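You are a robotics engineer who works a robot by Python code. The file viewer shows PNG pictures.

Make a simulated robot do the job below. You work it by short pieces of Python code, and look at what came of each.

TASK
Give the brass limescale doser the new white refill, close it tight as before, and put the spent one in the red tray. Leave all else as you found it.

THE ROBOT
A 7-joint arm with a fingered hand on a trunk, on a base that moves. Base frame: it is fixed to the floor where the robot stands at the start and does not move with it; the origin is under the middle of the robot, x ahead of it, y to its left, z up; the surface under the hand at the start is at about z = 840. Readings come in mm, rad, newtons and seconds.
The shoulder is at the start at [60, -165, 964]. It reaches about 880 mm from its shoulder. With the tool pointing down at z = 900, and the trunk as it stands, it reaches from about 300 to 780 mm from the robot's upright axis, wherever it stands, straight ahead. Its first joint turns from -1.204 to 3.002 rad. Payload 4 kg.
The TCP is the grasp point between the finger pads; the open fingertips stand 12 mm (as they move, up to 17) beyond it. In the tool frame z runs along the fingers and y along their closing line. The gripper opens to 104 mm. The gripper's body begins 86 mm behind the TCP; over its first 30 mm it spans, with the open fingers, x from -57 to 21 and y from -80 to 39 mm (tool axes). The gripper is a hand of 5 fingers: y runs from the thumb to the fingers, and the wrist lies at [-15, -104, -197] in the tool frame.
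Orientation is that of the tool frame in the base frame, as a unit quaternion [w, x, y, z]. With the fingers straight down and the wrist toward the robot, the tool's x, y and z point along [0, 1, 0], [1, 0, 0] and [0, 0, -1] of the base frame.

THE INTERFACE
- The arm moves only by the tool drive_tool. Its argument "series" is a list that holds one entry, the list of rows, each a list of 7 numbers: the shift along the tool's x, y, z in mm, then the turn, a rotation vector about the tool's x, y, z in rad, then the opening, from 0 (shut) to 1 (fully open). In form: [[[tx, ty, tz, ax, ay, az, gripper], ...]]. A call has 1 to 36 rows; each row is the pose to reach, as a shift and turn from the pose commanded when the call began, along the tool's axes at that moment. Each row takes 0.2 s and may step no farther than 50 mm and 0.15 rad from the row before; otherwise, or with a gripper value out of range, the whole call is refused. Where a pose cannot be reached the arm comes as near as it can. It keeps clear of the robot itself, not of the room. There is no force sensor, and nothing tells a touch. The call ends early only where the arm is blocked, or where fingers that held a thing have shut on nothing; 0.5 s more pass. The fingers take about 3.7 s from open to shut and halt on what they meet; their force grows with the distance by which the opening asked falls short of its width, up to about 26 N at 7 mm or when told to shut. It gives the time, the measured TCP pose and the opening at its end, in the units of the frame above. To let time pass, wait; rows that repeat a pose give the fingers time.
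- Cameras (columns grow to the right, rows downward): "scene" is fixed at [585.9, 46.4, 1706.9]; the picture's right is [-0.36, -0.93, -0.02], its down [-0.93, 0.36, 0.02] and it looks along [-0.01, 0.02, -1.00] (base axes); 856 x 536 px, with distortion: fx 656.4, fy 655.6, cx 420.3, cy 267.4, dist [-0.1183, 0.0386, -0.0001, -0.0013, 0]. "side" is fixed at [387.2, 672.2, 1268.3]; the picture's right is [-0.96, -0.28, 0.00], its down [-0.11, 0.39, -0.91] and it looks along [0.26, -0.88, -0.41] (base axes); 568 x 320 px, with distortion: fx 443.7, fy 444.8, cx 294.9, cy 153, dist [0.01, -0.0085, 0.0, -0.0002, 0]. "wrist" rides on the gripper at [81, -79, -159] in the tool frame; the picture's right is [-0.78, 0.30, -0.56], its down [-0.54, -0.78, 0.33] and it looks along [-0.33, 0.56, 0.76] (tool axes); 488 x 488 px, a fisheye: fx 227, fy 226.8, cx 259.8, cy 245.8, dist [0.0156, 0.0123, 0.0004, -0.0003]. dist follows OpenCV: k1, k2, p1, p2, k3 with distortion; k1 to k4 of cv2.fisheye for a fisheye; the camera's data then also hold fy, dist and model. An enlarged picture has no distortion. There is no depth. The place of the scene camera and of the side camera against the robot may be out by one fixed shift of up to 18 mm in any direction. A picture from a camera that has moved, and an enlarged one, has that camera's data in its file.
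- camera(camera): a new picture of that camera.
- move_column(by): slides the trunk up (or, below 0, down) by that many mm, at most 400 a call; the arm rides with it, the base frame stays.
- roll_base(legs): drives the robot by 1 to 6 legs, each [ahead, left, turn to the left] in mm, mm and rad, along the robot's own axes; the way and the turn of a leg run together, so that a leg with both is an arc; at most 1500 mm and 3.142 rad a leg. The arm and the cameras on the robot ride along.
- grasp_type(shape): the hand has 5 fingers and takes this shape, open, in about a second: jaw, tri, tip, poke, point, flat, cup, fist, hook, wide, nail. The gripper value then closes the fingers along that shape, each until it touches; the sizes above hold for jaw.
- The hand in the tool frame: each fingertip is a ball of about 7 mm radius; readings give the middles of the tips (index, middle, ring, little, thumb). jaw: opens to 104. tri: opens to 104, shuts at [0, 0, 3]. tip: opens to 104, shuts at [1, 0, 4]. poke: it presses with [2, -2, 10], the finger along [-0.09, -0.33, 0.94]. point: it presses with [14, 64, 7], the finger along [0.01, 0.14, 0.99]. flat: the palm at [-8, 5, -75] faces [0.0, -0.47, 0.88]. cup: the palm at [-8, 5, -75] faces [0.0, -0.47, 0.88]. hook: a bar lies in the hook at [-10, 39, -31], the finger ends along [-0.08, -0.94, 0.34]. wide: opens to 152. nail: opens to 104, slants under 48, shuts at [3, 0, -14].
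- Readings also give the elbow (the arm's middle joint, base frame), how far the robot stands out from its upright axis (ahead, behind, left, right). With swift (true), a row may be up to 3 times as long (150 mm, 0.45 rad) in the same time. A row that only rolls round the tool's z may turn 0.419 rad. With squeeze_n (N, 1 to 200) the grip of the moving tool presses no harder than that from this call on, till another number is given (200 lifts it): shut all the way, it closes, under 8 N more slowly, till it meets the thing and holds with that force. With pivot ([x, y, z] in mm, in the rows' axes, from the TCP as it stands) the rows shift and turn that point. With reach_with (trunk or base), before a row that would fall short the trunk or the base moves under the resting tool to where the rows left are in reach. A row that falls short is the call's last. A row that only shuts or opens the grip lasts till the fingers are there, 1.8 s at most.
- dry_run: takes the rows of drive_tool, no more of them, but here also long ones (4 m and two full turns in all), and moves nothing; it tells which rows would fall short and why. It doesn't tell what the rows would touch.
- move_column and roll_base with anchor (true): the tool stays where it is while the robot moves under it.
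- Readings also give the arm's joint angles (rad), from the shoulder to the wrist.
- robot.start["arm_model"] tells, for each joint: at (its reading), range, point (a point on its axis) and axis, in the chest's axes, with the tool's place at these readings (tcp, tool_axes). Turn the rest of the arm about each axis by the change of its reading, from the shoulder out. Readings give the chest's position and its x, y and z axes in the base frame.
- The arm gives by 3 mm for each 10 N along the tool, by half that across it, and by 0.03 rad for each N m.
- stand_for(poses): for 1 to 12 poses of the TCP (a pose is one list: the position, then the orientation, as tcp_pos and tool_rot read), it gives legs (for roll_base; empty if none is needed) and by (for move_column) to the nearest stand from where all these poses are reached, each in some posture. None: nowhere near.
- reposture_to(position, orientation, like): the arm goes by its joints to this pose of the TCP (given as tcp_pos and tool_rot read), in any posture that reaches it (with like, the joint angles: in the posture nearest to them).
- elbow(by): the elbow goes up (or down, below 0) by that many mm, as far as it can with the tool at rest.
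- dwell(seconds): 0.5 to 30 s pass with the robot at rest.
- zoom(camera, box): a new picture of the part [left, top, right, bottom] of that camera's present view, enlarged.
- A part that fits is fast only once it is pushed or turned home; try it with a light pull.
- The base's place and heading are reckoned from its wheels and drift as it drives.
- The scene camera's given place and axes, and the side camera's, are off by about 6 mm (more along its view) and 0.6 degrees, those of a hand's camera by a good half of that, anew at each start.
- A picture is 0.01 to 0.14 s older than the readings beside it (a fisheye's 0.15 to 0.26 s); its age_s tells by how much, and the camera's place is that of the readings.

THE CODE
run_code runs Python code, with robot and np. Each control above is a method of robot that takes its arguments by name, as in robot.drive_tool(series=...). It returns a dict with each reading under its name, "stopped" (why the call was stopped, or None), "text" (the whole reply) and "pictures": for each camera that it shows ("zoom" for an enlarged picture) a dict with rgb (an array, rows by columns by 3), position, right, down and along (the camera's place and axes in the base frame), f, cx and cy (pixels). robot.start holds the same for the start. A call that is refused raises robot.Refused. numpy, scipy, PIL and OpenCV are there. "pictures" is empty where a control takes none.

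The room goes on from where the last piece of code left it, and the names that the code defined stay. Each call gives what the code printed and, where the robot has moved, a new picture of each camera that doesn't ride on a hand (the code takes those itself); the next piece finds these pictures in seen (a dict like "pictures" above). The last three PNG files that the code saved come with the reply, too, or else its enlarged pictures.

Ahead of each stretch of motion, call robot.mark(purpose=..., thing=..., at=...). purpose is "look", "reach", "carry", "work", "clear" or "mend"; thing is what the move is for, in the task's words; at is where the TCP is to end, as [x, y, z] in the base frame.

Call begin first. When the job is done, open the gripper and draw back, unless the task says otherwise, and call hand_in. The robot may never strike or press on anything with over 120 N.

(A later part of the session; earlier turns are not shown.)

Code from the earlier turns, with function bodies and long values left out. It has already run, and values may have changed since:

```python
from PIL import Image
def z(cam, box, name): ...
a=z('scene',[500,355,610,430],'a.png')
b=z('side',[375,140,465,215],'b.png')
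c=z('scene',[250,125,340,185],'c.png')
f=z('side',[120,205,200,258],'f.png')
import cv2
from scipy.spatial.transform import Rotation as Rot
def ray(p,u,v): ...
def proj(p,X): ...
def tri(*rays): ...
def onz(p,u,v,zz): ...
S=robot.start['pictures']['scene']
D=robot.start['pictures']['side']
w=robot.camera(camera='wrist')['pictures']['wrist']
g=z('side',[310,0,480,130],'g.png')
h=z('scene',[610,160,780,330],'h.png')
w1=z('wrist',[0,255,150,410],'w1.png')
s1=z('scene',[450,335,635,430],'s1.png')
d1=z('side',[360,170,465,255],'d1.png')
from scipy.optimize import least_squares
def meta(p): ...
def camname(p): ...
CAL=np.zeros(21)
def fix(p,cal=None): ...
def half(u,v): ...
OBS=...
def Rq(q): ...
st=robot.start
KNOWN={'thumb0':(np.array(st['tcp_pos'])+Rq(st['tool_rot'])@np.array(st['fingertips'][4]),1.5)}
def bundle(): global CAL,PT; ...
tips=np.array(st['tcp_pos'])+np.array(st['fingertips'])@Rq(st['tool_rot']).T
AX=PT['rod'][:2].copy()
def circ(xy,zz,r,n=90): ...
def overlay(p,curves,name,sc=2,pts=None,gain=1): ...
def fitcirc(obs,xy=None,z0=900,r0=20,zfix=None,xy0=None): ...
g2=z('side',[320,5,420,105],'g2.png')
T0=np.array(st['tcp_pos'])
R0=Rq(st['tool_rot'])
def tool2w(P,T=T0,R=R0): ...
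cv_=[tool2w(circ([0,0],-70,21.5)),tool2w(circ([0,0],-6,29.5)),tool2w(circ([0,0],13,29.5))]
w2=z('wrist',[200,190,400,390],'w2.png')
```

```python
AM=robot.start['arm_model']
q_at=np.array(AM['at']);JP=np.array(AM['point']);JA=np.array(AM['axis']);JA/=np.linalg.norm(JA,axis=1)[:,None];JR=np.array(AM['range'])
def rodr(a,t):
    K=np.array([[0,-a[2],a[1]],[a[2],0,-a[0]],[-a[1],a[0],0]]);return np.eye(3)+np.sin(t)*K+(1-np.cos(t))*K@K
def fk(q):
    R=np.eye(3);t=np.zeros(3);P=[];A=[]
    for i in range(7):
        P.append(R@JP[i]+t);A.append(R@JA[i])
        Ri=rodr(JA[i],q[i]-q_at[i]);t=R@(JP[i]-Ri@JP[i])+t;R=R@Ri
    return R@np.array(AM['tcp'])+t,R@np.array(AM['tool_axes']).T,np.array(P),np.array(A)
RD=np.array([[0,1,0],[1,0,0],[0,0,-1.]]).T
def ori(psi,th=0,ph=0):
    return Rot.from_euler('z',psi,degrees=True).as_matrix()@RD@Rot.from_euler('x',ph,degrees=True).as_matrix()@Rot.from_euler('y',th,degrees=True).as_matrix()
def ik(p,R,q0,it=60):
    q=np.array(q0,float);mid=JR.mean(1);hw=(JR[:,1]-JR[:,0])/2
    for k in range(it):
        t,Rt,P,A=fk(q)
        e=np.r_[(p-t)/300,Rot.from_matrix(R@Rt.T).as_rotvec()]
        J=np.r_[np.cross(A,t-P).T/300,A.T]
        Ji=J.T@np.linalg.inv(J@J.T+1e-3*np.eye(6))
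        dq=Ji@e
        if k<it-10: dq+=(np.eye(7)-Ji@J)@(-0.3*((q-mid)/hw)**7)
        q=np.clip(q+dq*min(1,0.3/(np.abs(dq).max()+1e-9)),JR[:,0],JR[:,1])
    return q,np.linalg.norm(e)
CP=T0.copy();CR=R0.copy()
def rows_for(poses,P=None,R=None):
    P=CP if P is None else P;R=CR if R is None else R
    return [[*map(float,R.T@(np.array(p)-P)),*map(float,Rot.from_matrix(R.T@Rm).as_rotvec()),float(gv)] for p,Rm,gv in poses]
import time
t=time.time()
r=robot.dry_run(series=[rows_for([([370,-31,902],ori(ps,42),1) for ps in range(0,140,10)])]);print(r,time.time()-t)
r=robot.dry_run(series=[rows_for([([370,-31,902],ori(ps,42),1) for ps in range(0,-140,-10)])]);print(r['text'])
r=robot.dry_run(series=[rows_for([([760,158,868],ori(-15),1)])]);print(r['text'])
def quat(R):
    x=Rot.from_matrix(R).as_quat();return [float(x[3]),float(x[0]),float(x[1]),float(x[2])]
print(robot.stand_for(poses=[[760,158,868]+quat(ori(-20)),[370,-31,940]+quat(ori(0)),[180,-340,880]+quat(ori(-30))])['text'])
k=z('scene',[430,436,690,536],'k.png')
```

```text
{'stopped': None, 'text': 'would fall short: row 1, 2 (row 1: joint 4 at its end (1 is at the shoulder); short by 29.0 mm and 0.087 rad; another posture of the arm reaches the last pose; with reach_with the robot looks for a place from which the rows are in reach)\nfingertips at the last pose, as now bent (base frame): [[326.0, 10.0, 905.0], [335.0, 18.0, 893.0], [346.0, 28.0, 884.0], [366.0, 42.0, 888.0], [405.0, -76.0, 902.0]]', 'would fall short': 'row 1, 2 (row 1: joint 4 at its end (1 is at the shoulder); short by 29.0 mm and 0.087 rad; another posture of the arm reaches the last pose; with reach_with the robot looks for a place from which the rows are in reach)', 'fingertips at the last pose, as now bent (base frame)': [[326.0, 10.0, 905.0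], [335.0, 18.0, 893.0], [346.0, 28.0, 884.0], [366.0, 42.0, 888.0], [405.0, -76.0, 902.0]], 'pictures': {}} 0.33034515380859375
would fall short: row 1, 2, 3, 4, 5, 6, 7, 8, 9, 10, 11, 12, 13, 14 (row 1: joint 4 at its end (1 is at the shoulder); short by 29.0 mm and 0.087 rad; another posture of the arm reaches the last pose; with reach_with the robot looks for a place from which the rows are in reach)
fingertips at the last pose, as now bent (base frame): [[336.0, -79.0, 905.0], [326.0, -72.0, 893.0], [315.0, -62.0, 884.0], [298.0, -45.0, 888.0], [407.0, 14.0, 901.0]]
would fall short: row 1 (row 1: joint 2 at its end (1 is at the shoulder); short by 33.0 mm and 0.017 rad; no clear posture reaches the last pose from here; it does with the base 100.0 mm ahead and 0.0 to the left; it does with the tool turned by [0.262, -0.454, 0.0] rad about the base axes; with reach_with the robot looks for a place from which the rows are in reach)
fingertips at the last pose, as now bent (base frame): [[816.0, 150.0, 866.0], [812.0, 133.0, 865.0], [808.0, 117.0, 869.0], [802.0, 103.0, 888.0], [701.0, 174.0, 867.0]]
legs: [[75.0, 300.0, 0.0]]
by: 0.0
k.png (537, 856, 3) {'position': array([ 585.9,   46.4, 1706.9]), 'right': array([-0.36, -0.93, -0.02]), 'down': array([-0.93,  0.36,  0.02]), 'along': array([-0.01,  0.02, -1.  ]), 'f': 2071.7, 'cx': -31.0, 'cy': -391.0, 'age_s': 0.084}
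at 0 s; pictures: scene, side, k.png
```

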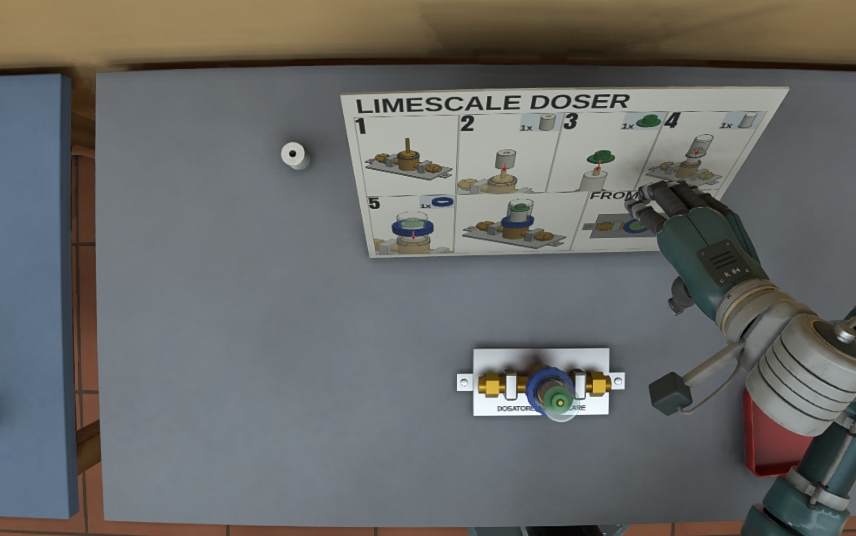

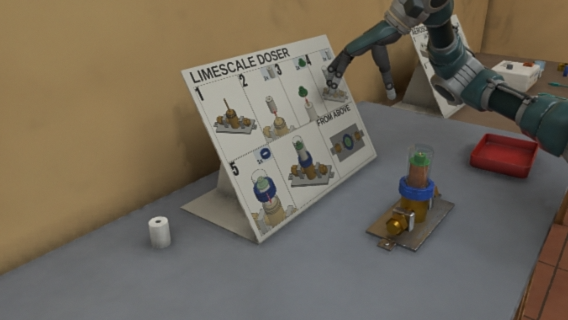

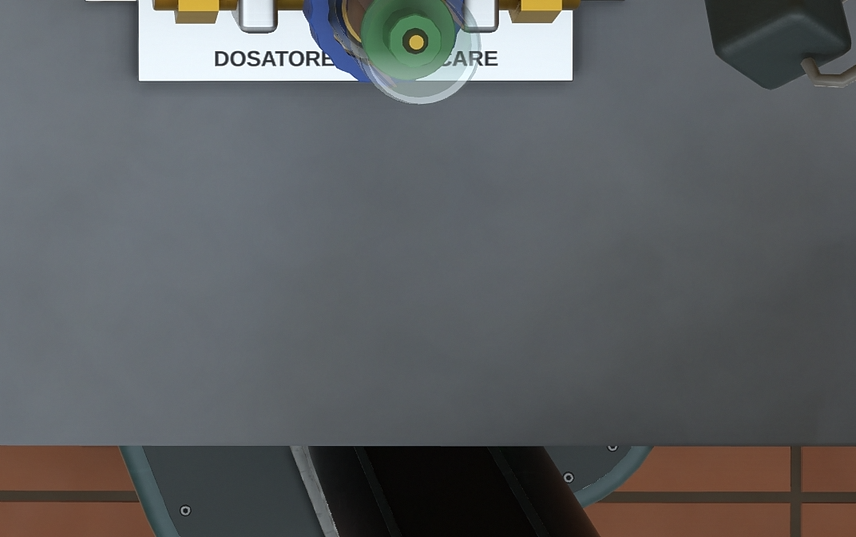

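```python
print('bracket',tri(ray(fix(s1),279,283),ray(fix(d1),*half(503,308))))
print('hex',tri(ray(fix(s1),165,316),ray(fix(d1),*half(477,380))),tri(ray(fix(s1),165,256),ray(fix(d1),*half(407,358))))
import re
def short(r):
    s=r.get('would fall short','')
    m=re.match(r'row ([\d, ]+)',str(s))
    return [int(x) for x in m.group(1).replace(',',' ').split()] if m else []
def why(r):
    m=re.search(r'\(row \d+: ([^;]*);',r['text']);return m.group(1) if m else ''
for bx,by in [(0,0),(50,150),(75,220),(90,300)]:
  for dz in [0,150,300]:
    o=np.array([bx,by,dz]);P=np.array([370,-31,904])-o
    up=list(range(40,200,10));dn=list(range(40,-140,-10))
    r1=robot.dry_run(series=[rows_for([(P,ori(ps,42),1) for ps in up])]);r2=robot.dry_run(series=[rows_for([(P,ori(ps,42),1) for ps in dn])])
    r3=robot.dry_run(series=[rows_for([(np.array([760,158,930])-o,ori(-15),1),(np.array([760,158,872])-o,ori(-15),1)])])
    r4=robot.dry_run(series=[rows_for([(np.array([370,-31,1050])-o,ori(-15),1),(np.array([370,-31,940])-o,ori(-15),1),(np.array([180,-340,880])-o,ori(-60),1)])])
    print(o,'bad up',[up[i-1] for i in short(r1)][:3],why(r1),'bad dn',[dn[i-1] for i in short(r2)],why(r2),'| ref',short(r3),why(r3),'| top',short(r4),why(r4))
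```

```text
bracket (array([386.62,   9.69, 875.57]), [0.25499741612381416, 0.25499741612368576])
hex (array([389.85,  42.5 , 876.35]), [0.07533244710280156, 0.07533244710283825]) (array([405.16,  36.42, 875.47]), [0.14194511354777073, 0.14194511354764994])
[0 0 0] bad up [180, 190] the arm would meet the robot's body bad dn [0, -10, -20, -30, -40, -50, -60, -70, -80, -90, -100, -110, -120, -130] joint 4 at its end (1 is at the shoulder) | ref [1, 2] joint 2 at its end (1 is at the shoulder) | top [3] joint 4 at its end (1 is at the shoulder)
[  0   0 150] bad up [180, 190] joint 4 at its end (1 is at the shoulder) bad dn [0, -10, -20, -30, -40, -50, -60, -70, -80, -90, -100, -110, -120, -130] joint 4 at its end (1 is at the shoulder) | ref [1, 2] joint 2 at its end (1 is at the shoulder) | top [3] joint 4 at its end (1 is at the shoulder)
[  0   0 300] bad up [180, 190] joint 6, 7 at its end (1 is at the shoulder) bad dn [-120, -130] the arm would meet the robot's body | ref [1, 2] joint 2 at its end (1 is at the shoulder) | top [3] joint 4 at its end (1 is at the shoulder)
[ 50 150   0] bad up [180] joint 4 at its end (1 is at the shoulder) bad dn [-10, -20, -30, -40, -50, -60, -70, -80, -90, -100, -110, -120, -130] joint 4 at its end (1 is at the shoulder) | ref []  | top [2, 3] joint 4 at its end (1 is at the shoulder)
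[ 50 150 150] bad up [180] joint 4 at its end (1 is at the shoulder) bad dn [-10, -20, -30, -40, -50, -60, -70, -80, -90, -100, -110, -120, -130] joint 4 at its end (1 is at the shoulder) | ref []  | top [1, 2, 3] joint 4 at its end (1 is at the shoulder)
[ 50 150 300] bad up [180, 190] joint 4 at its end (1 is at the shoulder) bad dn [-50, -60, -70, -130] joint 4 at its end (1 is at the shoulder) | ref []  | top [1, 2, 3] joint 4 at its end (1 is at the shoulder)
[ 75 220   0] bad up [180] joint 4 at its end (1 is at the shoulder) bad dn [-20, -30, -40, -50, -60, -70, -80, -90, -100, -110, -120, -130] joint 4 at its end (1 is at the shoulder) | ref []  | top [2, 3] joint 4 at its end (1 is at the shoulder)
[ 75 220 150] bad up [180] joint 4 at its end (1 is at the shoulder) bad dn [-20, -30, -40, -50, -60, -70, -80, -90, -100, -110, -120, -130] joint 4 at its end (1 is at the shoulder) | ref []  | top [1, 2, 3] joint 4 at its end (1 is at the shoulder)
[ 75 220 300] bad up [180, 190] joint 4 at its end (1 is at the shoulder) bad dn [-70, -80, -90] joint 4 at its end (1 is at the shoulder) | ref []  | top [1, 2, 3] joint 4 at its end (1 is at the shoulder)
[ 90 300   0] bad up [110, 120, 130] joint 3, 6 at its end (1 is at the shoulder) bad dn [-40, -50, -60, -70, -80, -90, -100, -110, -120, -130] joint 2, 4 at its end (1 is at the shoulder) | ref []  | top [1, 2] joint 1, 6 at its end (1 is at the shoulder)
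[ 90 300 150] bad up [180, 190] joint 4 at its end (1 is at the shoulder) bad dn [-40, -50, -60, -70, -80, -90, -100, -110, -120, -130] joint 4 at its end (1 is at the shoulder) | ref []  | top [1, 2, 3] joint 4 at its end (1 is at the shoulder)
[ 90 300 300] bad up [180, 190] joint 3, 4 at its end (1 is at the shoulder) bad dn []  | ref []  | top [1, 2, 3] joint 4 at its end (1 is at the shoulder)
at 0 s; pictures: scene, side
```

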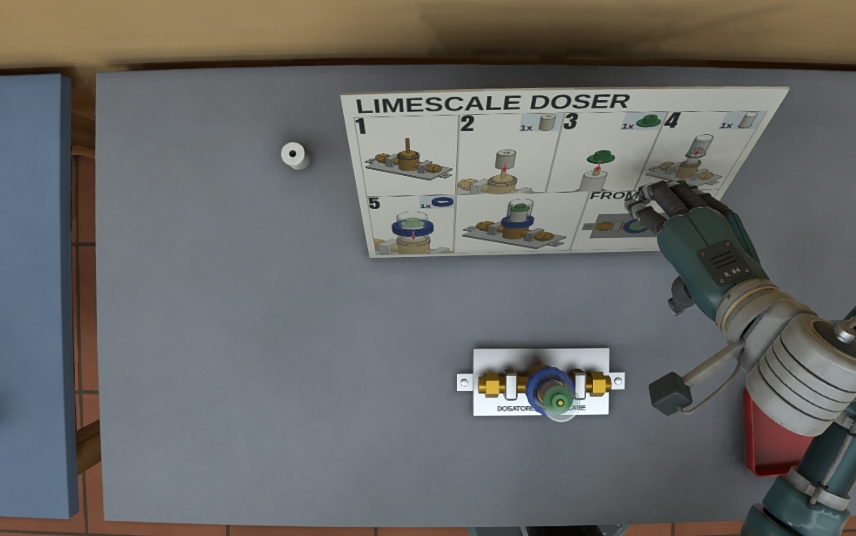

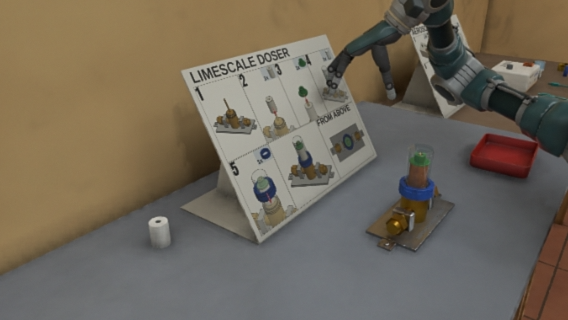

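```python
def margin(q): return np.minimum(q-JR[:,0],JR[:,1]-q)
def sweep(poses,chest,q0):
    out=[];q=q0
    for p,R in poses:
        q,e=ik(np.array(p,float)-chest,R,q);out.append((q,e))
    return out
for o in [(20,200,250),(50,300,150),(50,300,250),(60,350,250),(60,350,150)]:
    ch=np.array(st['chest position'])+o
    print('stand',o)
    pss=list(range(0,141,20));pd=list(range(0,-141,-20))
    for L in (pss,pd):
        print(' ring',[(ps,round(float(margin(q).min()),2),int(margin(q).argmin()+1)) if e<1e-3 else (ps,'X') for ps,(q,e) in zip(L,sweep([([370,-31,904],ori(ps,42)) for ps in L],ch,q_at))])
    for zz in (940,1050):
        L=[60,40,20,0,-20]
        print(' top',zz,[(ps,round(float(margin(q).min()),2),int(margin(q).argmin()+1)) if e<1e-3 else (ps,'X') for ps,(q,e) in zip(L,sweep([([370,-31,zz],ori(ps)) for ps in L],ch,q_at))])
    for nm,p,R in [('ref',[760,158,872],ori(-15)),('tray',[180,-340,880],ori(-30))]:
        q,e=ik(np.array(p)-ch,R,q_at,100);print(' ',nm,q,round(e,4),fk(q)[2][3]+ch,fk(q)[2][5]+ch)
```

```text
stand (20, 200, 250)
 ring [(0, 0.29, 4), (20, 0.47, 4), (40, 0.31, 1), (60, 0.12, 1), (80, 0.01, 1), (100, 'X'), (120, 'X'), (140, 'X')]
 ring [(0, 0.29, 4), (-20, 0.12, 4), (-40, 'X'), (-60, 'X'), (-80, 'X'), (-100, 0.02, 4), (-120, 0.17, 2), (-140, 0.04, 2)]
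 top 940 [(60, 0.23, 4), (40, 0.11, 4), (20, 'X'), (0, 'X'), (-20, 'X')]
 top 1050 [(60, 0.2, 4), (40, 0.08, 4), (20, 'X'), (0, 'X'), (-20, 'X')]
  ref [ 1.2   0.2  -1.3   0.92  0.61 -1.15  1.08] 0.0 [ 395.57  -15.1  1099.13] [ 655.22  170.51 1069.23]
  tray [ 1.04  2.33 -1.97  2.1   0.48 -0.17  1.23] 0.0 [-114.84 -224.74 1318.53] [  82.03 -300.8  1077.23]
stand (50, 300, 150)
 ring [(0, 0.38, 4), (20, 0.52, 5), (40, 0.37, 5), (60, 0.38, 5), (80, 0.25, 6), (100, 0.12, 6), (120, 0.05, 6), (140, 0.02, 6)]
 ring [(0, 0.38, 4), (-20, 0.18, 4), (-40, 'X'), (-60, 'X'), (-80, 'X'), (-100, 'X'), (-120, 'X'), (-140, 'X')]
 top 940 [(60, 0.35, 4), (40, 0.23, 4), (20, 0.1, 4), (0, 'X'), (-20, 'X')]
 top 1050 [(60, 0.44, 4), (40, 0.32, 4), (20, 0.2, 4), (0, 0.1, 4), (-20, 0.03, 4)]
  ref [ 1.36  0.55 -1.35  1.3   0.82 -1.28  1.05] 0.0 [ 402.88  -26.74 1055.77] [ 655.22  170.51 1069.23]
  tray [ 1.31  2.48 -1.7   1.81  1.89 -0.61 -0.29] 0.0 [-138.04  -90.5  1177.82] [  82.05 -300.75 1077.23]
stand (50, 300, 250)
 ring [(0, 0.32, 3), (20, 0.3, 5), (40, 0.24, 5), (60, 0.42, 5), (80, 0.35, 6), (100, 0.24, 6), (120, 0.18, 6), (140, 0.15, 6)]
 ring [(0, 0.32, 3), (-20, 0.32, 4), (-40, 0.14, 4), (-60, 0.0, 4), (-80, 'X'), (-100, 'X'), (-120, 0.05, 4), (-140, 0.14, 2)]
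 top 940 [(60, 0.38, 4), (40, 0.26, 4), (20, 0.14, 4), (0, 0.03, 4), (-20, 'X')]
 top 1050 [(60, 0.35, 4), (40, 0.23, 4), (20, 0.11, 4), (0, 'X'), (-20, 'X')]
  ref [ 1.13  0.5  -1.25  1.21  0.63 -1.16  1.05] 0.0 [ 391.29  -10.14 1090.93] [ 655.22  170.51 1069.23]
  tray [ 1.33  2.34 -2.    1.73  1.95 -0.33 -0.39] 0.0 [-110.21 -121.36 1260.58] [  82.05 -300.75 1077.23]
stand (60, 350, 250)
 ring [(0, 0.3, 3), (20, 0.31, 5), (40, 0.21, 5), (60, 0.39, 5), (80, 0.27, 6), (100, 0.18, 6), (120, 0.13, 6), (140, 0.11, 6)]
 ring [(0, 0.3, 3), (-20, 0.35, 3), (-40, 0.26, 4), (-60, 0.1, 4), (-80, 'X'), (-100, 'X'), (-120, 0.04, 4), (-140, 0.18, 4)]
 top 940 [(60, 0.5, 4), (40, 0.38, 4), (20, 0.25, 4), (0, 0.14, 4), (-20, 0.04, 4)]
 top 1050 [(60, 0.47, 4), (40, 0.35, 4), (20, 0.23, 4), (0, 0.11, 4), (-20, 0.01, 4)]
  ref [ 1.1   0.61 -1.22  1.27  0.66 -1.13  0.99] 0.0 [ 381.08    5.79 1091.16] [ 655.22  170.52 1069.23]
  tray [ 1.58  2.34 -1.99  1.52  1.92 -0.56 -0.53] 0.0 [-103.79  -72.25 1203.77] [  82.05 -300.75 1077.23]
stand (60, 350, 150)
 ring [(0, 0.4, 2), (20, 0.51, 5), (40, 0.37, 5), (60, 0.37, 6), (80, 0.15, 6), (100, 0.04, 6), (120, 'X'), (140, 'X')]
 ring [(0, 0.4, 2), (-20, 0.28, 2), (-40, 0.12, 4), (-60, 'X'), (-80, 'X'), (-100, 'X'), (-120, 'X'), (-140, 'X')]
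 top 940 [(60, 0.47, 4), (40, 0.35, 4), (20, 0.23, 4), (0, 0.1, 4), (-20, 0.01, 4)]
 top 1050 [(60, 0.5, 6), (40, 0.44, 4), (20, 0.32, 4), (0, 0.21, 4), (-20, 0.12, 4)]
  ref [ 1.32  0.67 -1.31  1.36  0.83 -1.26  0.99] 0.0 [ 391.    -10.23 1052.28] [ 655.22  170.52 1069.23]
  tray [ 1.59  2.42 -1.68  1.6   1.78 -0.86 -0.38] 0.0 [-121.99  -55.44 1108.09] [  82.05 -300.75 1077.23]
at 0 s; pictures: none, as the robot has not moved
```

```python
for o in [np.array([0,320,220]),np.array([10,280,250])]:
    P=np.array([370,-31,906])-o
    up=list(range(0,200,10));dn=list(range(0,-140,-10))
    r1=robot.dry_run(series=[rows_for([(P,ori(ps,42),1) for ps in up])]);r2=robot.dry_run(series=[rows_for([(P,ori(ps,42),1) for ps in dn])])
    r3=robot.dry_run(series=[rows_for([(np.array([760,158,930])-o,ori(-15),1),(np.array([760,158,866])-o,ori(-15),1)])])
    r4=robot.dry_run(series=[rows_for([(np.array([370,-31,1060])-o,ori(20),1),(np.array([370,-31,935])-o,ori(20),1),(np.array([370,-31,935])-o,ori(-15),1),(np.array([370,-31,1020])-o,ori(-15),1),(np.array([180,-340,880])-o,ori(-30),1)])])
    print(o,'bad up',[up[i-1] for i in short(r1)][:3],why(r1),'bad dn',[dn[i-1] for i in short(r2)],why(r2),'| ref',short(r3),why(r3),'| top',short(r4),why(r4))
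```

```text
[  0 320 220] bad up [180, 190] joint 4 at its end (1 is at the shoulder) bad dn [-80, -90, -100, -110, -120, -130] joint 4, 5 at its end (1 is at the shoulder) | ref []  | top [] 
[ 10 280 250] bad up [180, 190] joint 4 at its end (1 is at the shoulder) bad dn [-70, -80, -90, -100, -110, -120, -130] joint 4, 5 at its end (1 is at the shoulder) | ref []  | top [4] joint 4 at its end (1 is at the shoulder)
at 0 s; pictures: scene, side
```

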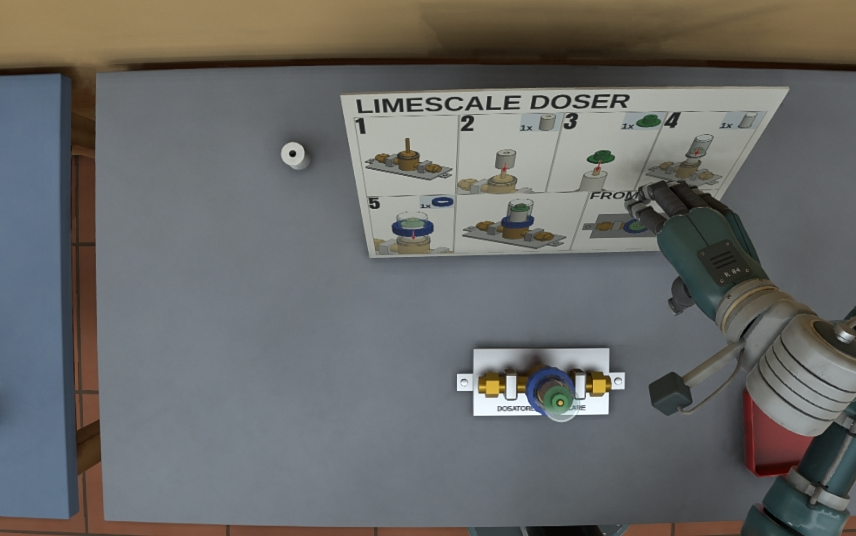

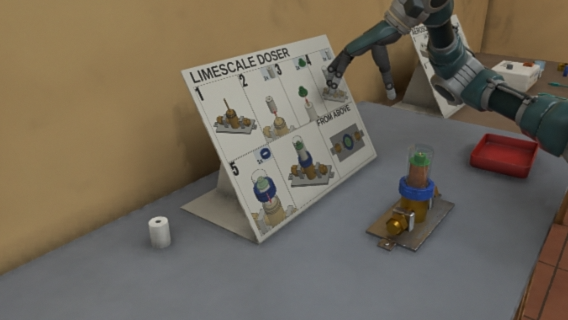

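```python
def zq(cam,box): return robot.zoom(camera=cam,box=box)['pictures']['zoom']
BOX_S=[500,355,610,430];BOX_D=[375,140,465,215];BOX_R=[385,165,450,212]
REF={'S':a,'D':b,'R':zq('side',BOX_R),'R2':zq('side',BOX_R)}
robot.mark(purpose='reach',thing='limescale doser',at=[493,148,1242])
r=robot.move_column(by=220);print(r['text'])
r=robot.roll_base(legs=[[0,320,0]]);print(r['text'])
LAST=r
wA=robot.camera(camera='wrist')['pictures']['wrist']
Image.fromarray(wA['rgb']).resize((976,976),Image.LANCZOS).save('w.png')
```

```text
time_s: 3.2
tcp_pos: [493.7, -173.1, 1242.6]
tool_rot: [-0.001, 0.708, 0.706, 0.0]
width: 103.8
shape: jaw
fingertips: [[5.9, 58.2, 2.7], [-10.6, 58.8, 4.2], [-28.2, 58.2, -0.3], [-42.7, 57.4, -19.5], [-0.2, -58.3, 1.4]]
joint angles: [1.693, 0.829, -0.859, 1.906, 1.325, -1.963, 0.902]
elbow: [293.2, -405.3, 1226.6]
trunk travel left (down, up): [-679.0, 231.0]
robot x, y, heading: [-2.2, 0.1, 0.003]
stands out: [570.0, 240.0, 240.0, 489.0]
chest position: [2.9, -3.5, 1183.2]
chest axes: [[1.0, 0.0, -0.0025], [0.0, 1.0, 0.0029], [0.0025, -0.0029, 1.0]]
time_s: 5.8
tcp_pos: [492.2, 142.7, 1241.7]
tool_rot: [-0.001, 0.711, 0.703, 0.0]
width: 103.8
shape: jaw
fingertips: [[5.9, 58.2, 2.7], [-10.6, 58.8, 4.2], [-28.2, 58.2, -0.3], [-42.7, 57.4, -19.5], [-0.2, -58.3, 1.4]]
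joint angles: [1.695, 0.827, -0.859, 1.904, 1.325, -1.965, 0.902]
elbow: [292.5, -90.2, 1227.2]
trunk travel left (down, up): [-679.0, 231.0]
robot x, y, heading: [5.0, 319.9, -0.012]
stands out: [570.0, 240.0, 240.0, 488.0]
chest position: [3.1, 316.6, 1184.1]
chest axes: [[0.9999, -0.012, -0.0024], [0.012, 0.9999, 0.0024], [0.0024, -0.0024, 1.0]]
at 6 s; pictures: scene, side, w.png
```

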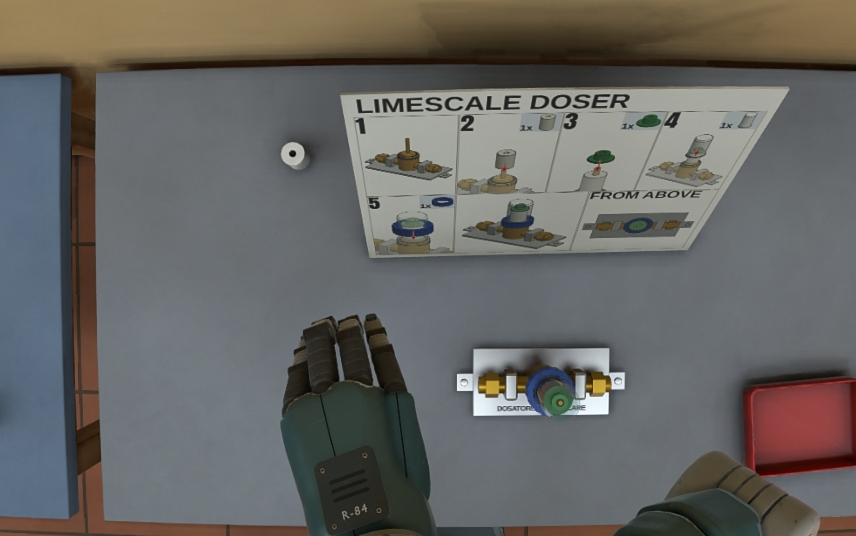

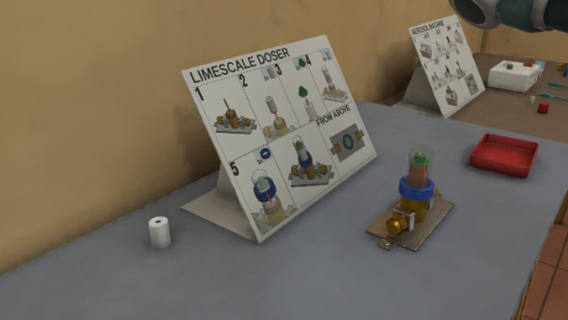

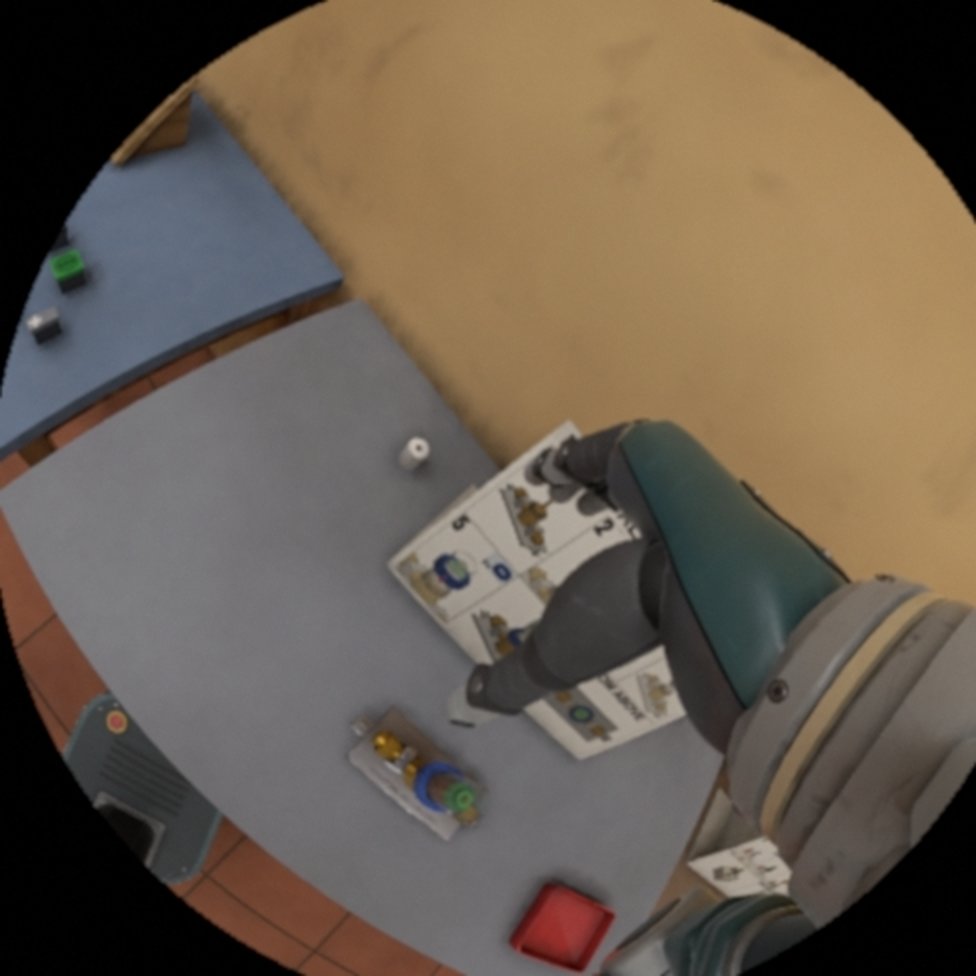

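```python
wA1=zq('wrist',[168,348,248,428]);wA2=zq('wrist',[180,205,270,295])
overlay(wA1,[],'a.png',2,pts=np.array([PT[k] for k in ['P1','P2','P3','P4','rod']]),gain=1.3)
overlay(wA2,[],'b.png',2,pts=np.array([PT[k] for k in ['ref','B1']]),gain=1.3)
print(meta(wA1),meta(wA2))
sT=zq('scene',[716,370,856,490]);Image.fromarray(sT['rgb']).save('c.png')
```

```text
{'position': array([ 415.4,  223.7, 1401.7]), 'right': array([ 0.29, -0.78,  0.56]), 'down': array([-0.78, -0.52, -0.33]), 'along': array([ 0.55, -0.34, -0.76]), 'f': 809.3, 'cx': 487.4, 'cy': -390.2, 'age_s': 0.19} {'position': array([ 415.4,  223.7, 1401.7]), 'right': array([ 0.29, -0.78,  0.56]), 'down': array([-0.78, -0.52, -0.33]), 'along': array([ 0.55, -0.34, -0.76]), 'f': 1166.4, 'cx': 433.7, 'cy': 220.3, 'age_s': 0.19}
at 6 s; pictures: a.png, b.png, c.png
```

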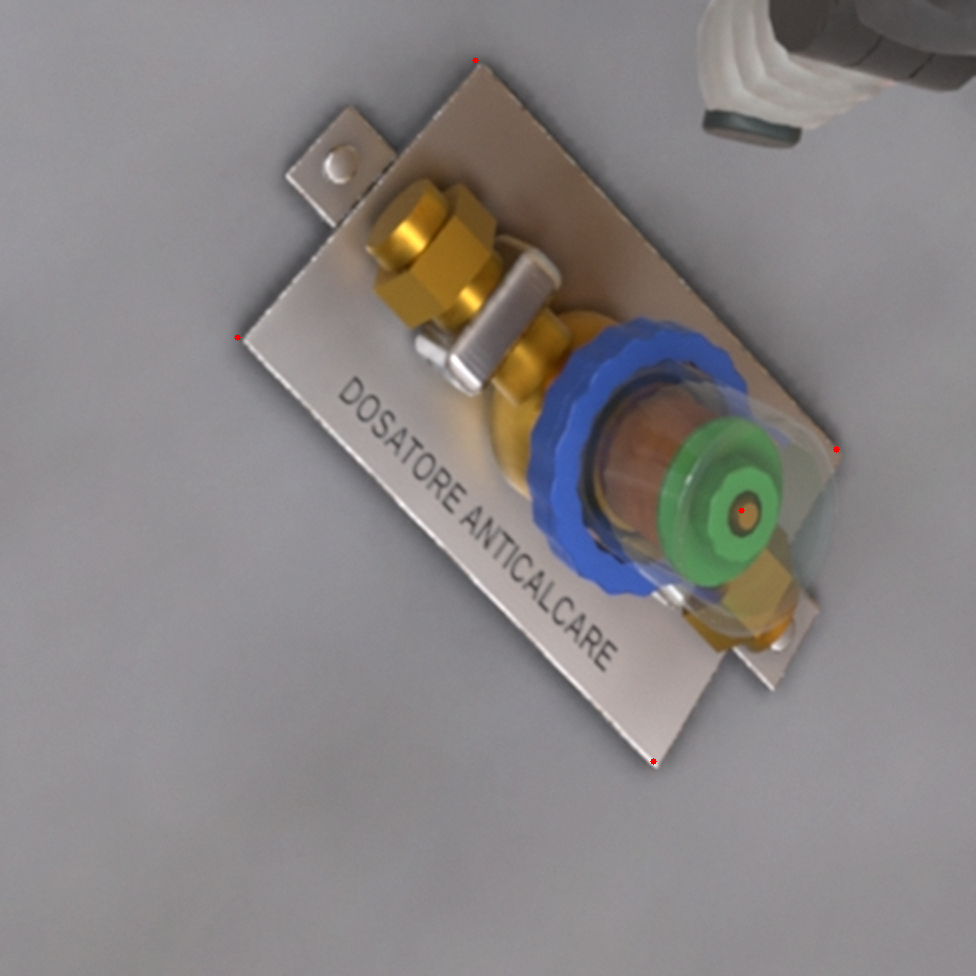

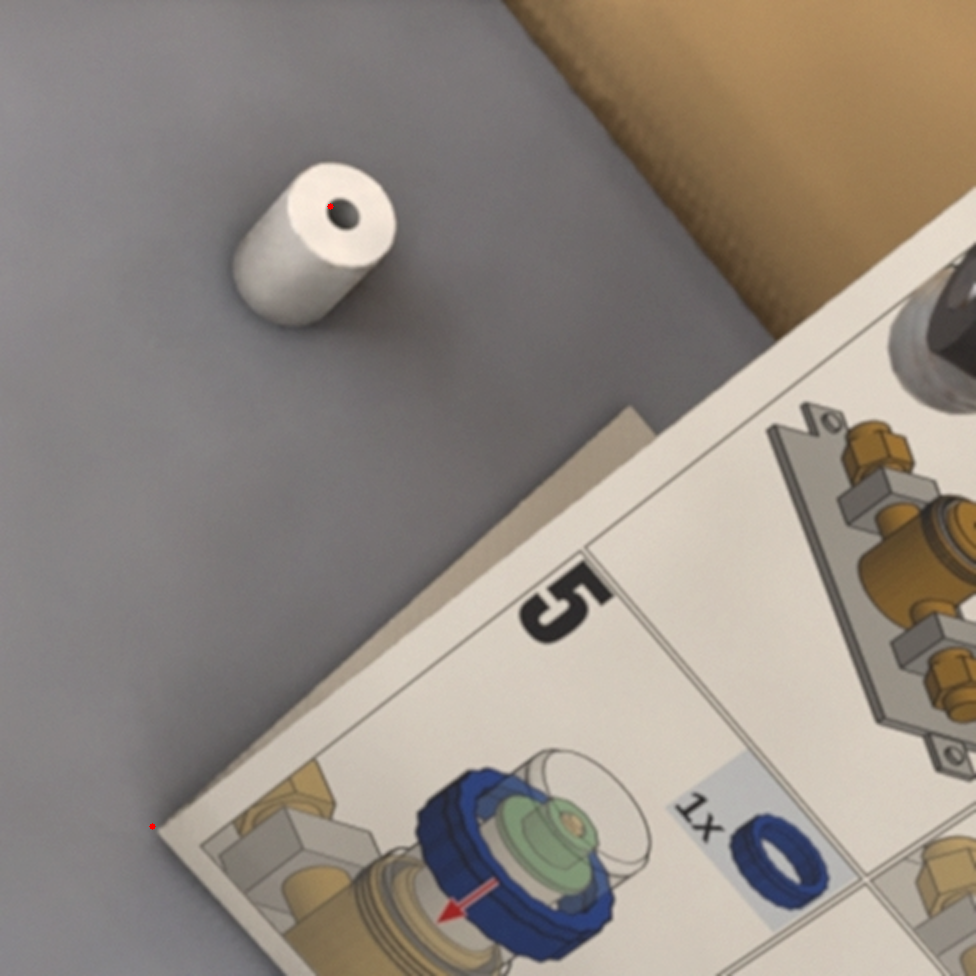

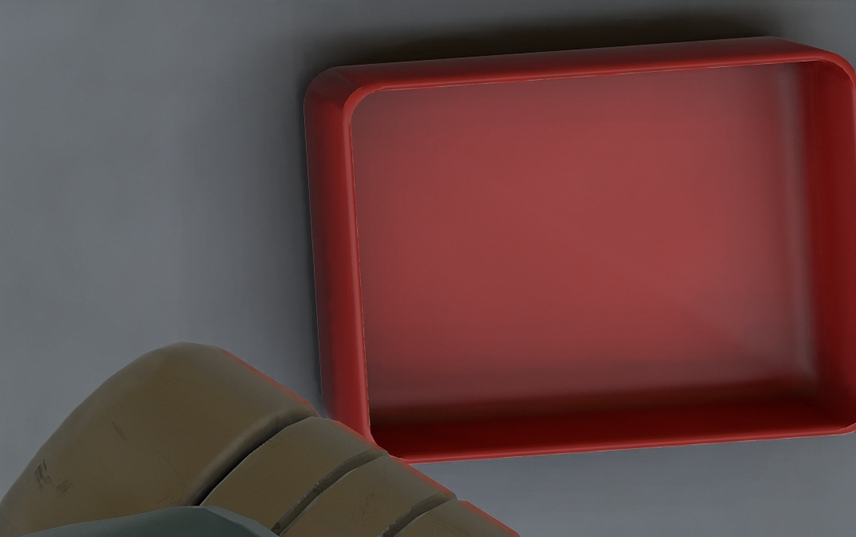

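```python
CAL=np.r_[CAL[:21],0,0,0]
def fix(p,cal=None):
    cal=CAL if cal is None else cal
    n=camname(p);q=meta(p)
    R=np.array([p['right'],p['down'],p['along']],float).T
    i={'scene':3,'side':9,'wrist':15}[n]
    pos=np.array(p['position'],float)+R@cal[i:i+3]
    if n!='wrist': pos=pos+cal[:3]
    R=R@Rot.from_rotvec(cal[i+3:i+6]*1e-3).as_matrix()
    if n!='wrist' or np.linalg.norm(np.array(p['position'])-[413.6,-91.8,1181.6])<0.2:
        Z=rodr([0,0,1],cal[23]*1e-3);pos=oldnew(pos,cal);R=Z@R
    q['position']=pos;q['right'],q['down'],q['along']=R.T
    return q
def oldnew(X,cal):
    c0=np.array([0,160,0.]);return rodr([0,0,1],cal[23]*1e-3)@(X-c0)+c0+[cal[21],cal[22],0]
def bundle(verbose=True):
    global CAL,PT,AX
    names=sorted(set(o[0] for o in OBS))
    X0=[KNOWN[n][0] if n in KNOWN else tri(*[ray(fix(o[1]),*o[2]) for o in OBS if o[0]==n])[0] for n in names]
    keys=sorted(set(tuple(o[1]['position']) for o in OBS if camname(o[1])=='wrist'))
    sig=np.array([9,9,9, 3,3,5,6,6,6, 3,3,5,6,6,6, 2,2,3,3.5,3.5,3.5, 4,4,8])
    N=len(names)
    def res(x,v=False):
        cal=x[:24];P=dict(zip(names,x[24:24+3*N].reshape(-1,3)));W=dict(zip(keys,x[24+3*N:].reshape(-1,6)))
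        r=list(cal/sig)
        for k_ in keys: r+=list(W[k_]/[.4,.4,.4,2,2,2])
        for n,p,uv in OBS:
            o,d=ray(fix(p,cal),*uv)
            if camname(p)=='wrist':
                ww=W[tuple(p['position'])];o=o+ww[:3];d=d+np.cross(ww[3:]*1e-3,d)
            e=np.cross(P[n]-o,d)
            s=1.5 if 'dist' in p else 0.35
            if v and np.linalg.norm(e)>0.5: print(n,camname(p),round(np.linalg.norm(e),2),end='; ')
            r+=list(e/s)
        for n,(X,s) in KNOWN.items():
            if n in P: r+=list((P[n]-(oldnew(X,cal) if n=='thumb0' else X))/s)
        m=(P['P1']+P['P2']+P['P3']+P['P4'])/4
        r+=[(P[k][2]-m[2])/0.2 for k in ['P1','P2','P3','P4']]
        r+=list((P['rod'][:2]-m[:2])/0.3)
        r+=[(m[2]-844)/3,(P['ref'][2]-m[2]-36.5)/1.0]
        return np.array(r)
    s=least_squares(res,np.r_[CAL,np.ravel(X0),np.zeros(6*len(keys))])
    res(s.x,True)
    CAL=s.x[:24];PT=dict(zip(names,s.x[24:24+3*N].reshape(-1,3)));AX=PT['rod'][:2].copy()
    cov=np.linalg.inv(s.jac.T@s.jac);sd=np.sqrt(np.diag(cov))[24:24+3*N].reshape(-1,3)
    print('\ncost',s.cost,'CAL',CAL)
    for n,e in zip(names,sd):
        if n in ('P1','rod','ref'): print(n,PT[n],e)
OBS+=[('P1',wA1,half(480,64)),('P2',wA1,half(243,341)),('P3',wA1,half(656,768)),('rod',wA1,half(748,515)),('ref',wA2,half(343,214)),('B1',wA2,half(159,831))]
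bundle()
from scipy.spatial.transform import Slerp
CP=np.array(LAST['tcp_pos']);CR=Rq(LAST['tool_rot']);CG=1.0
LOG=[]
def report(r):
    P=np.array(r['tcp_pos']);R=Rq(r['tool_rot'])
    print('t',r['time_s'],'tcp',P,'dP',P-CP,'dP tool',CR.T@(P-CP),'dRot mrad',Rot.from_matrix(R@CR.T).as_rotvec()*1e3,'w',r['width'],'stopped',r['stopped'])
    print('   q',r['joint angles'],'elbow',r['elbow'],'chest z',r['chest position'][2]);print('   tips',r['fingertips'])
    extra=[k for k in r if k not in robot.start]
    for k_ in extra: print('   ',k_,r[k_])
def send(poses,**kw):
    global CP,CR,CG,LAST
    r=robot.drive_tool(series=[rows_for(poses)],**kw)
    CP,CR,CG=np.array(poses[-1][0],float),poses[-1][1].copy(),poses[-1][2]
    LAST=r;LOG.append((CP.copy(),CR.copy(),np.array(r['tcp_pos']),Rq(r['tool_rot'])))
    report(r)
    if r['stopped']: print(r['text']);raise RuntimeError('stopped')
    return r
def path(wps,v=35,wv=0.13,blend=25,ease=2,start=None):
    # wps: list of (pos,R,grip); rounded corners, gentle start and stop
    W=[start or (CP,CR,CG)]+list(wps)
    L=[max(np.linalg.norm(np.array(B[0],float)-A[0])/v,np.linalg.norm(Rot.from_matrix(A[1].T@B[1]).as_rotvec())/wv,1e-3) for A,B in zip(W,W[1:])]
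    s=np.r_[0,np.cumsum(L)];n=int(np.ceil(s[-1]+ease-1e-6));n=max(n,1)
    vel=np.minimum(1,np.minimum(np.arange(1,n+1),np.arange(n,0,-1))/(ease+1));ts=np.cumsum(vel)/vel.sum()*s[-1]
    PP=np.array([np.array(x[0],float) for x in W]);sl=Slerp(s,Rot.from_matrix([x[1] for x in W]))
    out=[]
    for t in ts:
        t=min(t,s[-1]);hb=min(blend/v,t,s[-1]-t);tt=np.clip(np.linspace(t-hb,t+hb,9),0,s[-1])
        out.append((np.array([np.interp(tt,s,PP[:,i]).mean() for i in range(3)]),sl(tt).mean().as_matrix(),float(np.interp(t,s,[x[2] for x in W]))))
    return out
def dry(poses):
    r=robot.dry_run(series=[rows_for(poses)]);bad=short(r)
    if bad: print(r['text'])
    return not bad
def go(poses,**kw):
    assert len(poses)<=36,len(poses)
    assert dry(poses)
    return send(poses,**kw)
TH=42;Rg=ori(-40,TH);G=np.r_[AX,906.]
pre=G-Rg[:,2]*75
robot.mark(purpose='reach',thing='blue ring of the limescale doser',at=[float(x) for x in pre])
r=robot.grasp_type(shape='tri');report(r)
r=go(path([(G-Rg[:,2]*120+[0,0,60],Rg,1),(pre,Rg,0.85)],v=40))
wB=robot.camera(camera='wrist')['pictures']['wrist']
overlay(wB,[],'w.png',2,pts=np.array([PT[k] for k in ['P1','P2','P3','P4','rod']]),gain=1.2)
```

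```text
P1 wrist 0.67; B1 scene 0.66; B1 side 0.97; B1 wrist 2.41; B2 scene 0.61; B2 side 0.54; B3 scene 0.86; B3 side 0.96; 
cost 11.271493820601888 CAL [-5.28  0.75 -3.63  1.46  0.54  5.88 -0.64  4.43  2.38 -0.78 -1.16 -4.55  1.17  0.27  1.02  1.4  -1.04 -1.4   1.95 -0.2  -0.55  0.65 -0.91 -4.63]
P1 [444.2   33.11 843.2 ] [1.86 2.66 1.6 ]
ref [761.46 154.5  879.79] [2.28 2.75 1.72]
rod [370.34 -33.83 966.04] [1.89 2.72 1.44]
t 6.8 tcp [ 492.9  141.8 1242.3] dP [ 0.7 -0.9  0.6] dP tool [-0.89  0.71 -0.6 ] dRot mrad [-0.    0.   -4.23] w 102.3 stopped None
   q [1.695, 0.829, -0.859, 1.906, 1.325, -1.965, 0.902] elbow [291.7, -85.4, 1226.1] chest z 1184.1
   tips [[7.8, 58.0, 3.4], [-9.0, 58.9, 3.7], [-25.0, -7.6, -50.7], [-35.9, -8.9, -56.2], [-0.2, -58.3, 1.4]]
t 10.8 tcp [337.2 -70.  962.2] dP [-0.88  2.28  0.46] dP tool [ 1.19 -2.14  0.44] dRot mrad [-1.56 -0.45 -4.33] w 86.4 stopped None
   q [1.536, 2.253, -1.871, 2.337, 1.204, -0.394, 1.161] elbow [-144.5, -119.0, 1184.0] chest z 1184.3
   tips [[8.2, 50.5, 3.9], [-8.8, 51.2, 3.9], [-24.6, -7.2, -55.4], [-35.6, -7.3, -61.2], [0.0, -50.9, 2.6]]
    joints allow a turn about the tool's z of [2.269, 0.0]
at 11 s; pictures: scene, side, w.png
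```

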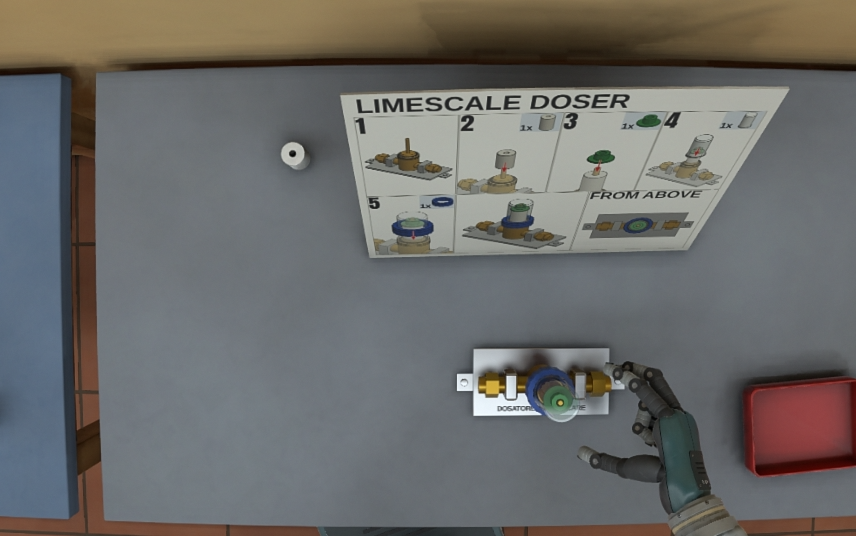

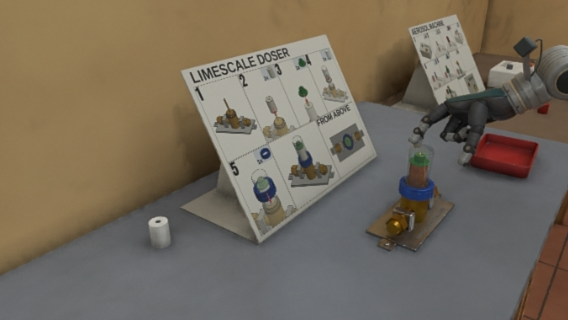

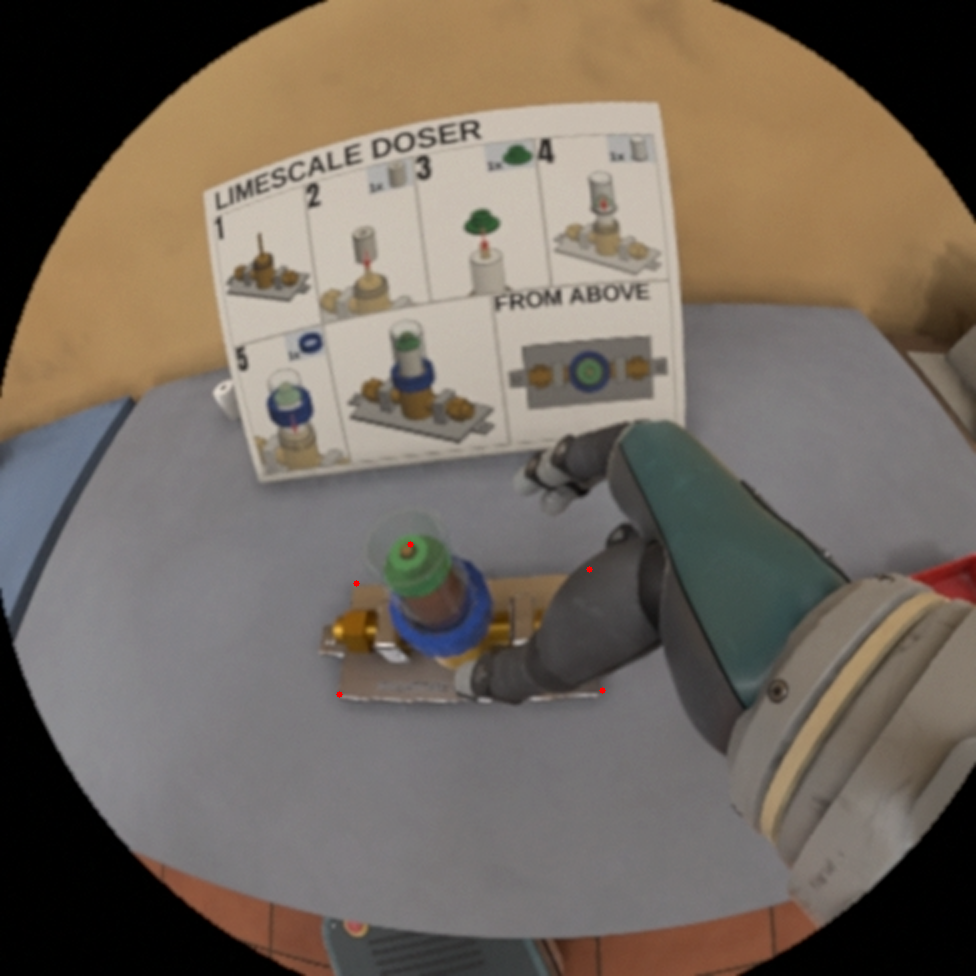

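```python
wB1=zq('wrist',[150,235,315,365]);dB=zq('side',[390,85,520,205]);sB=zq('scene',[560,350,720,500])
TB=np.array(LAST['tcp_pos']);RB=Rq(LAST['tool_rot']);tipsB=tool2w(LAST['fingertips'],TB,RB)
overlay(wB1,[],'a.png',2,pts=np.r_[np.array([PT[k] for k in ['P1','P2','P3','P4','rod']]),tipsB],gain=1.3)
ghost=[circ(TB[:2],TB[2]+5.5,29.5),circ(TB[:2],TB[2]-14,29.5),circ(TB[:2],TB[2]+69,21.5)]
overlay(dB,ghost,'b.png',3,pts=tipsB,gain=1.7)
overlay(sB,ghost,'c.png',2,pts=tipsB,gain=1.5)
```

```text
at 11 s; pictures: a.png, b.png, c.png
```

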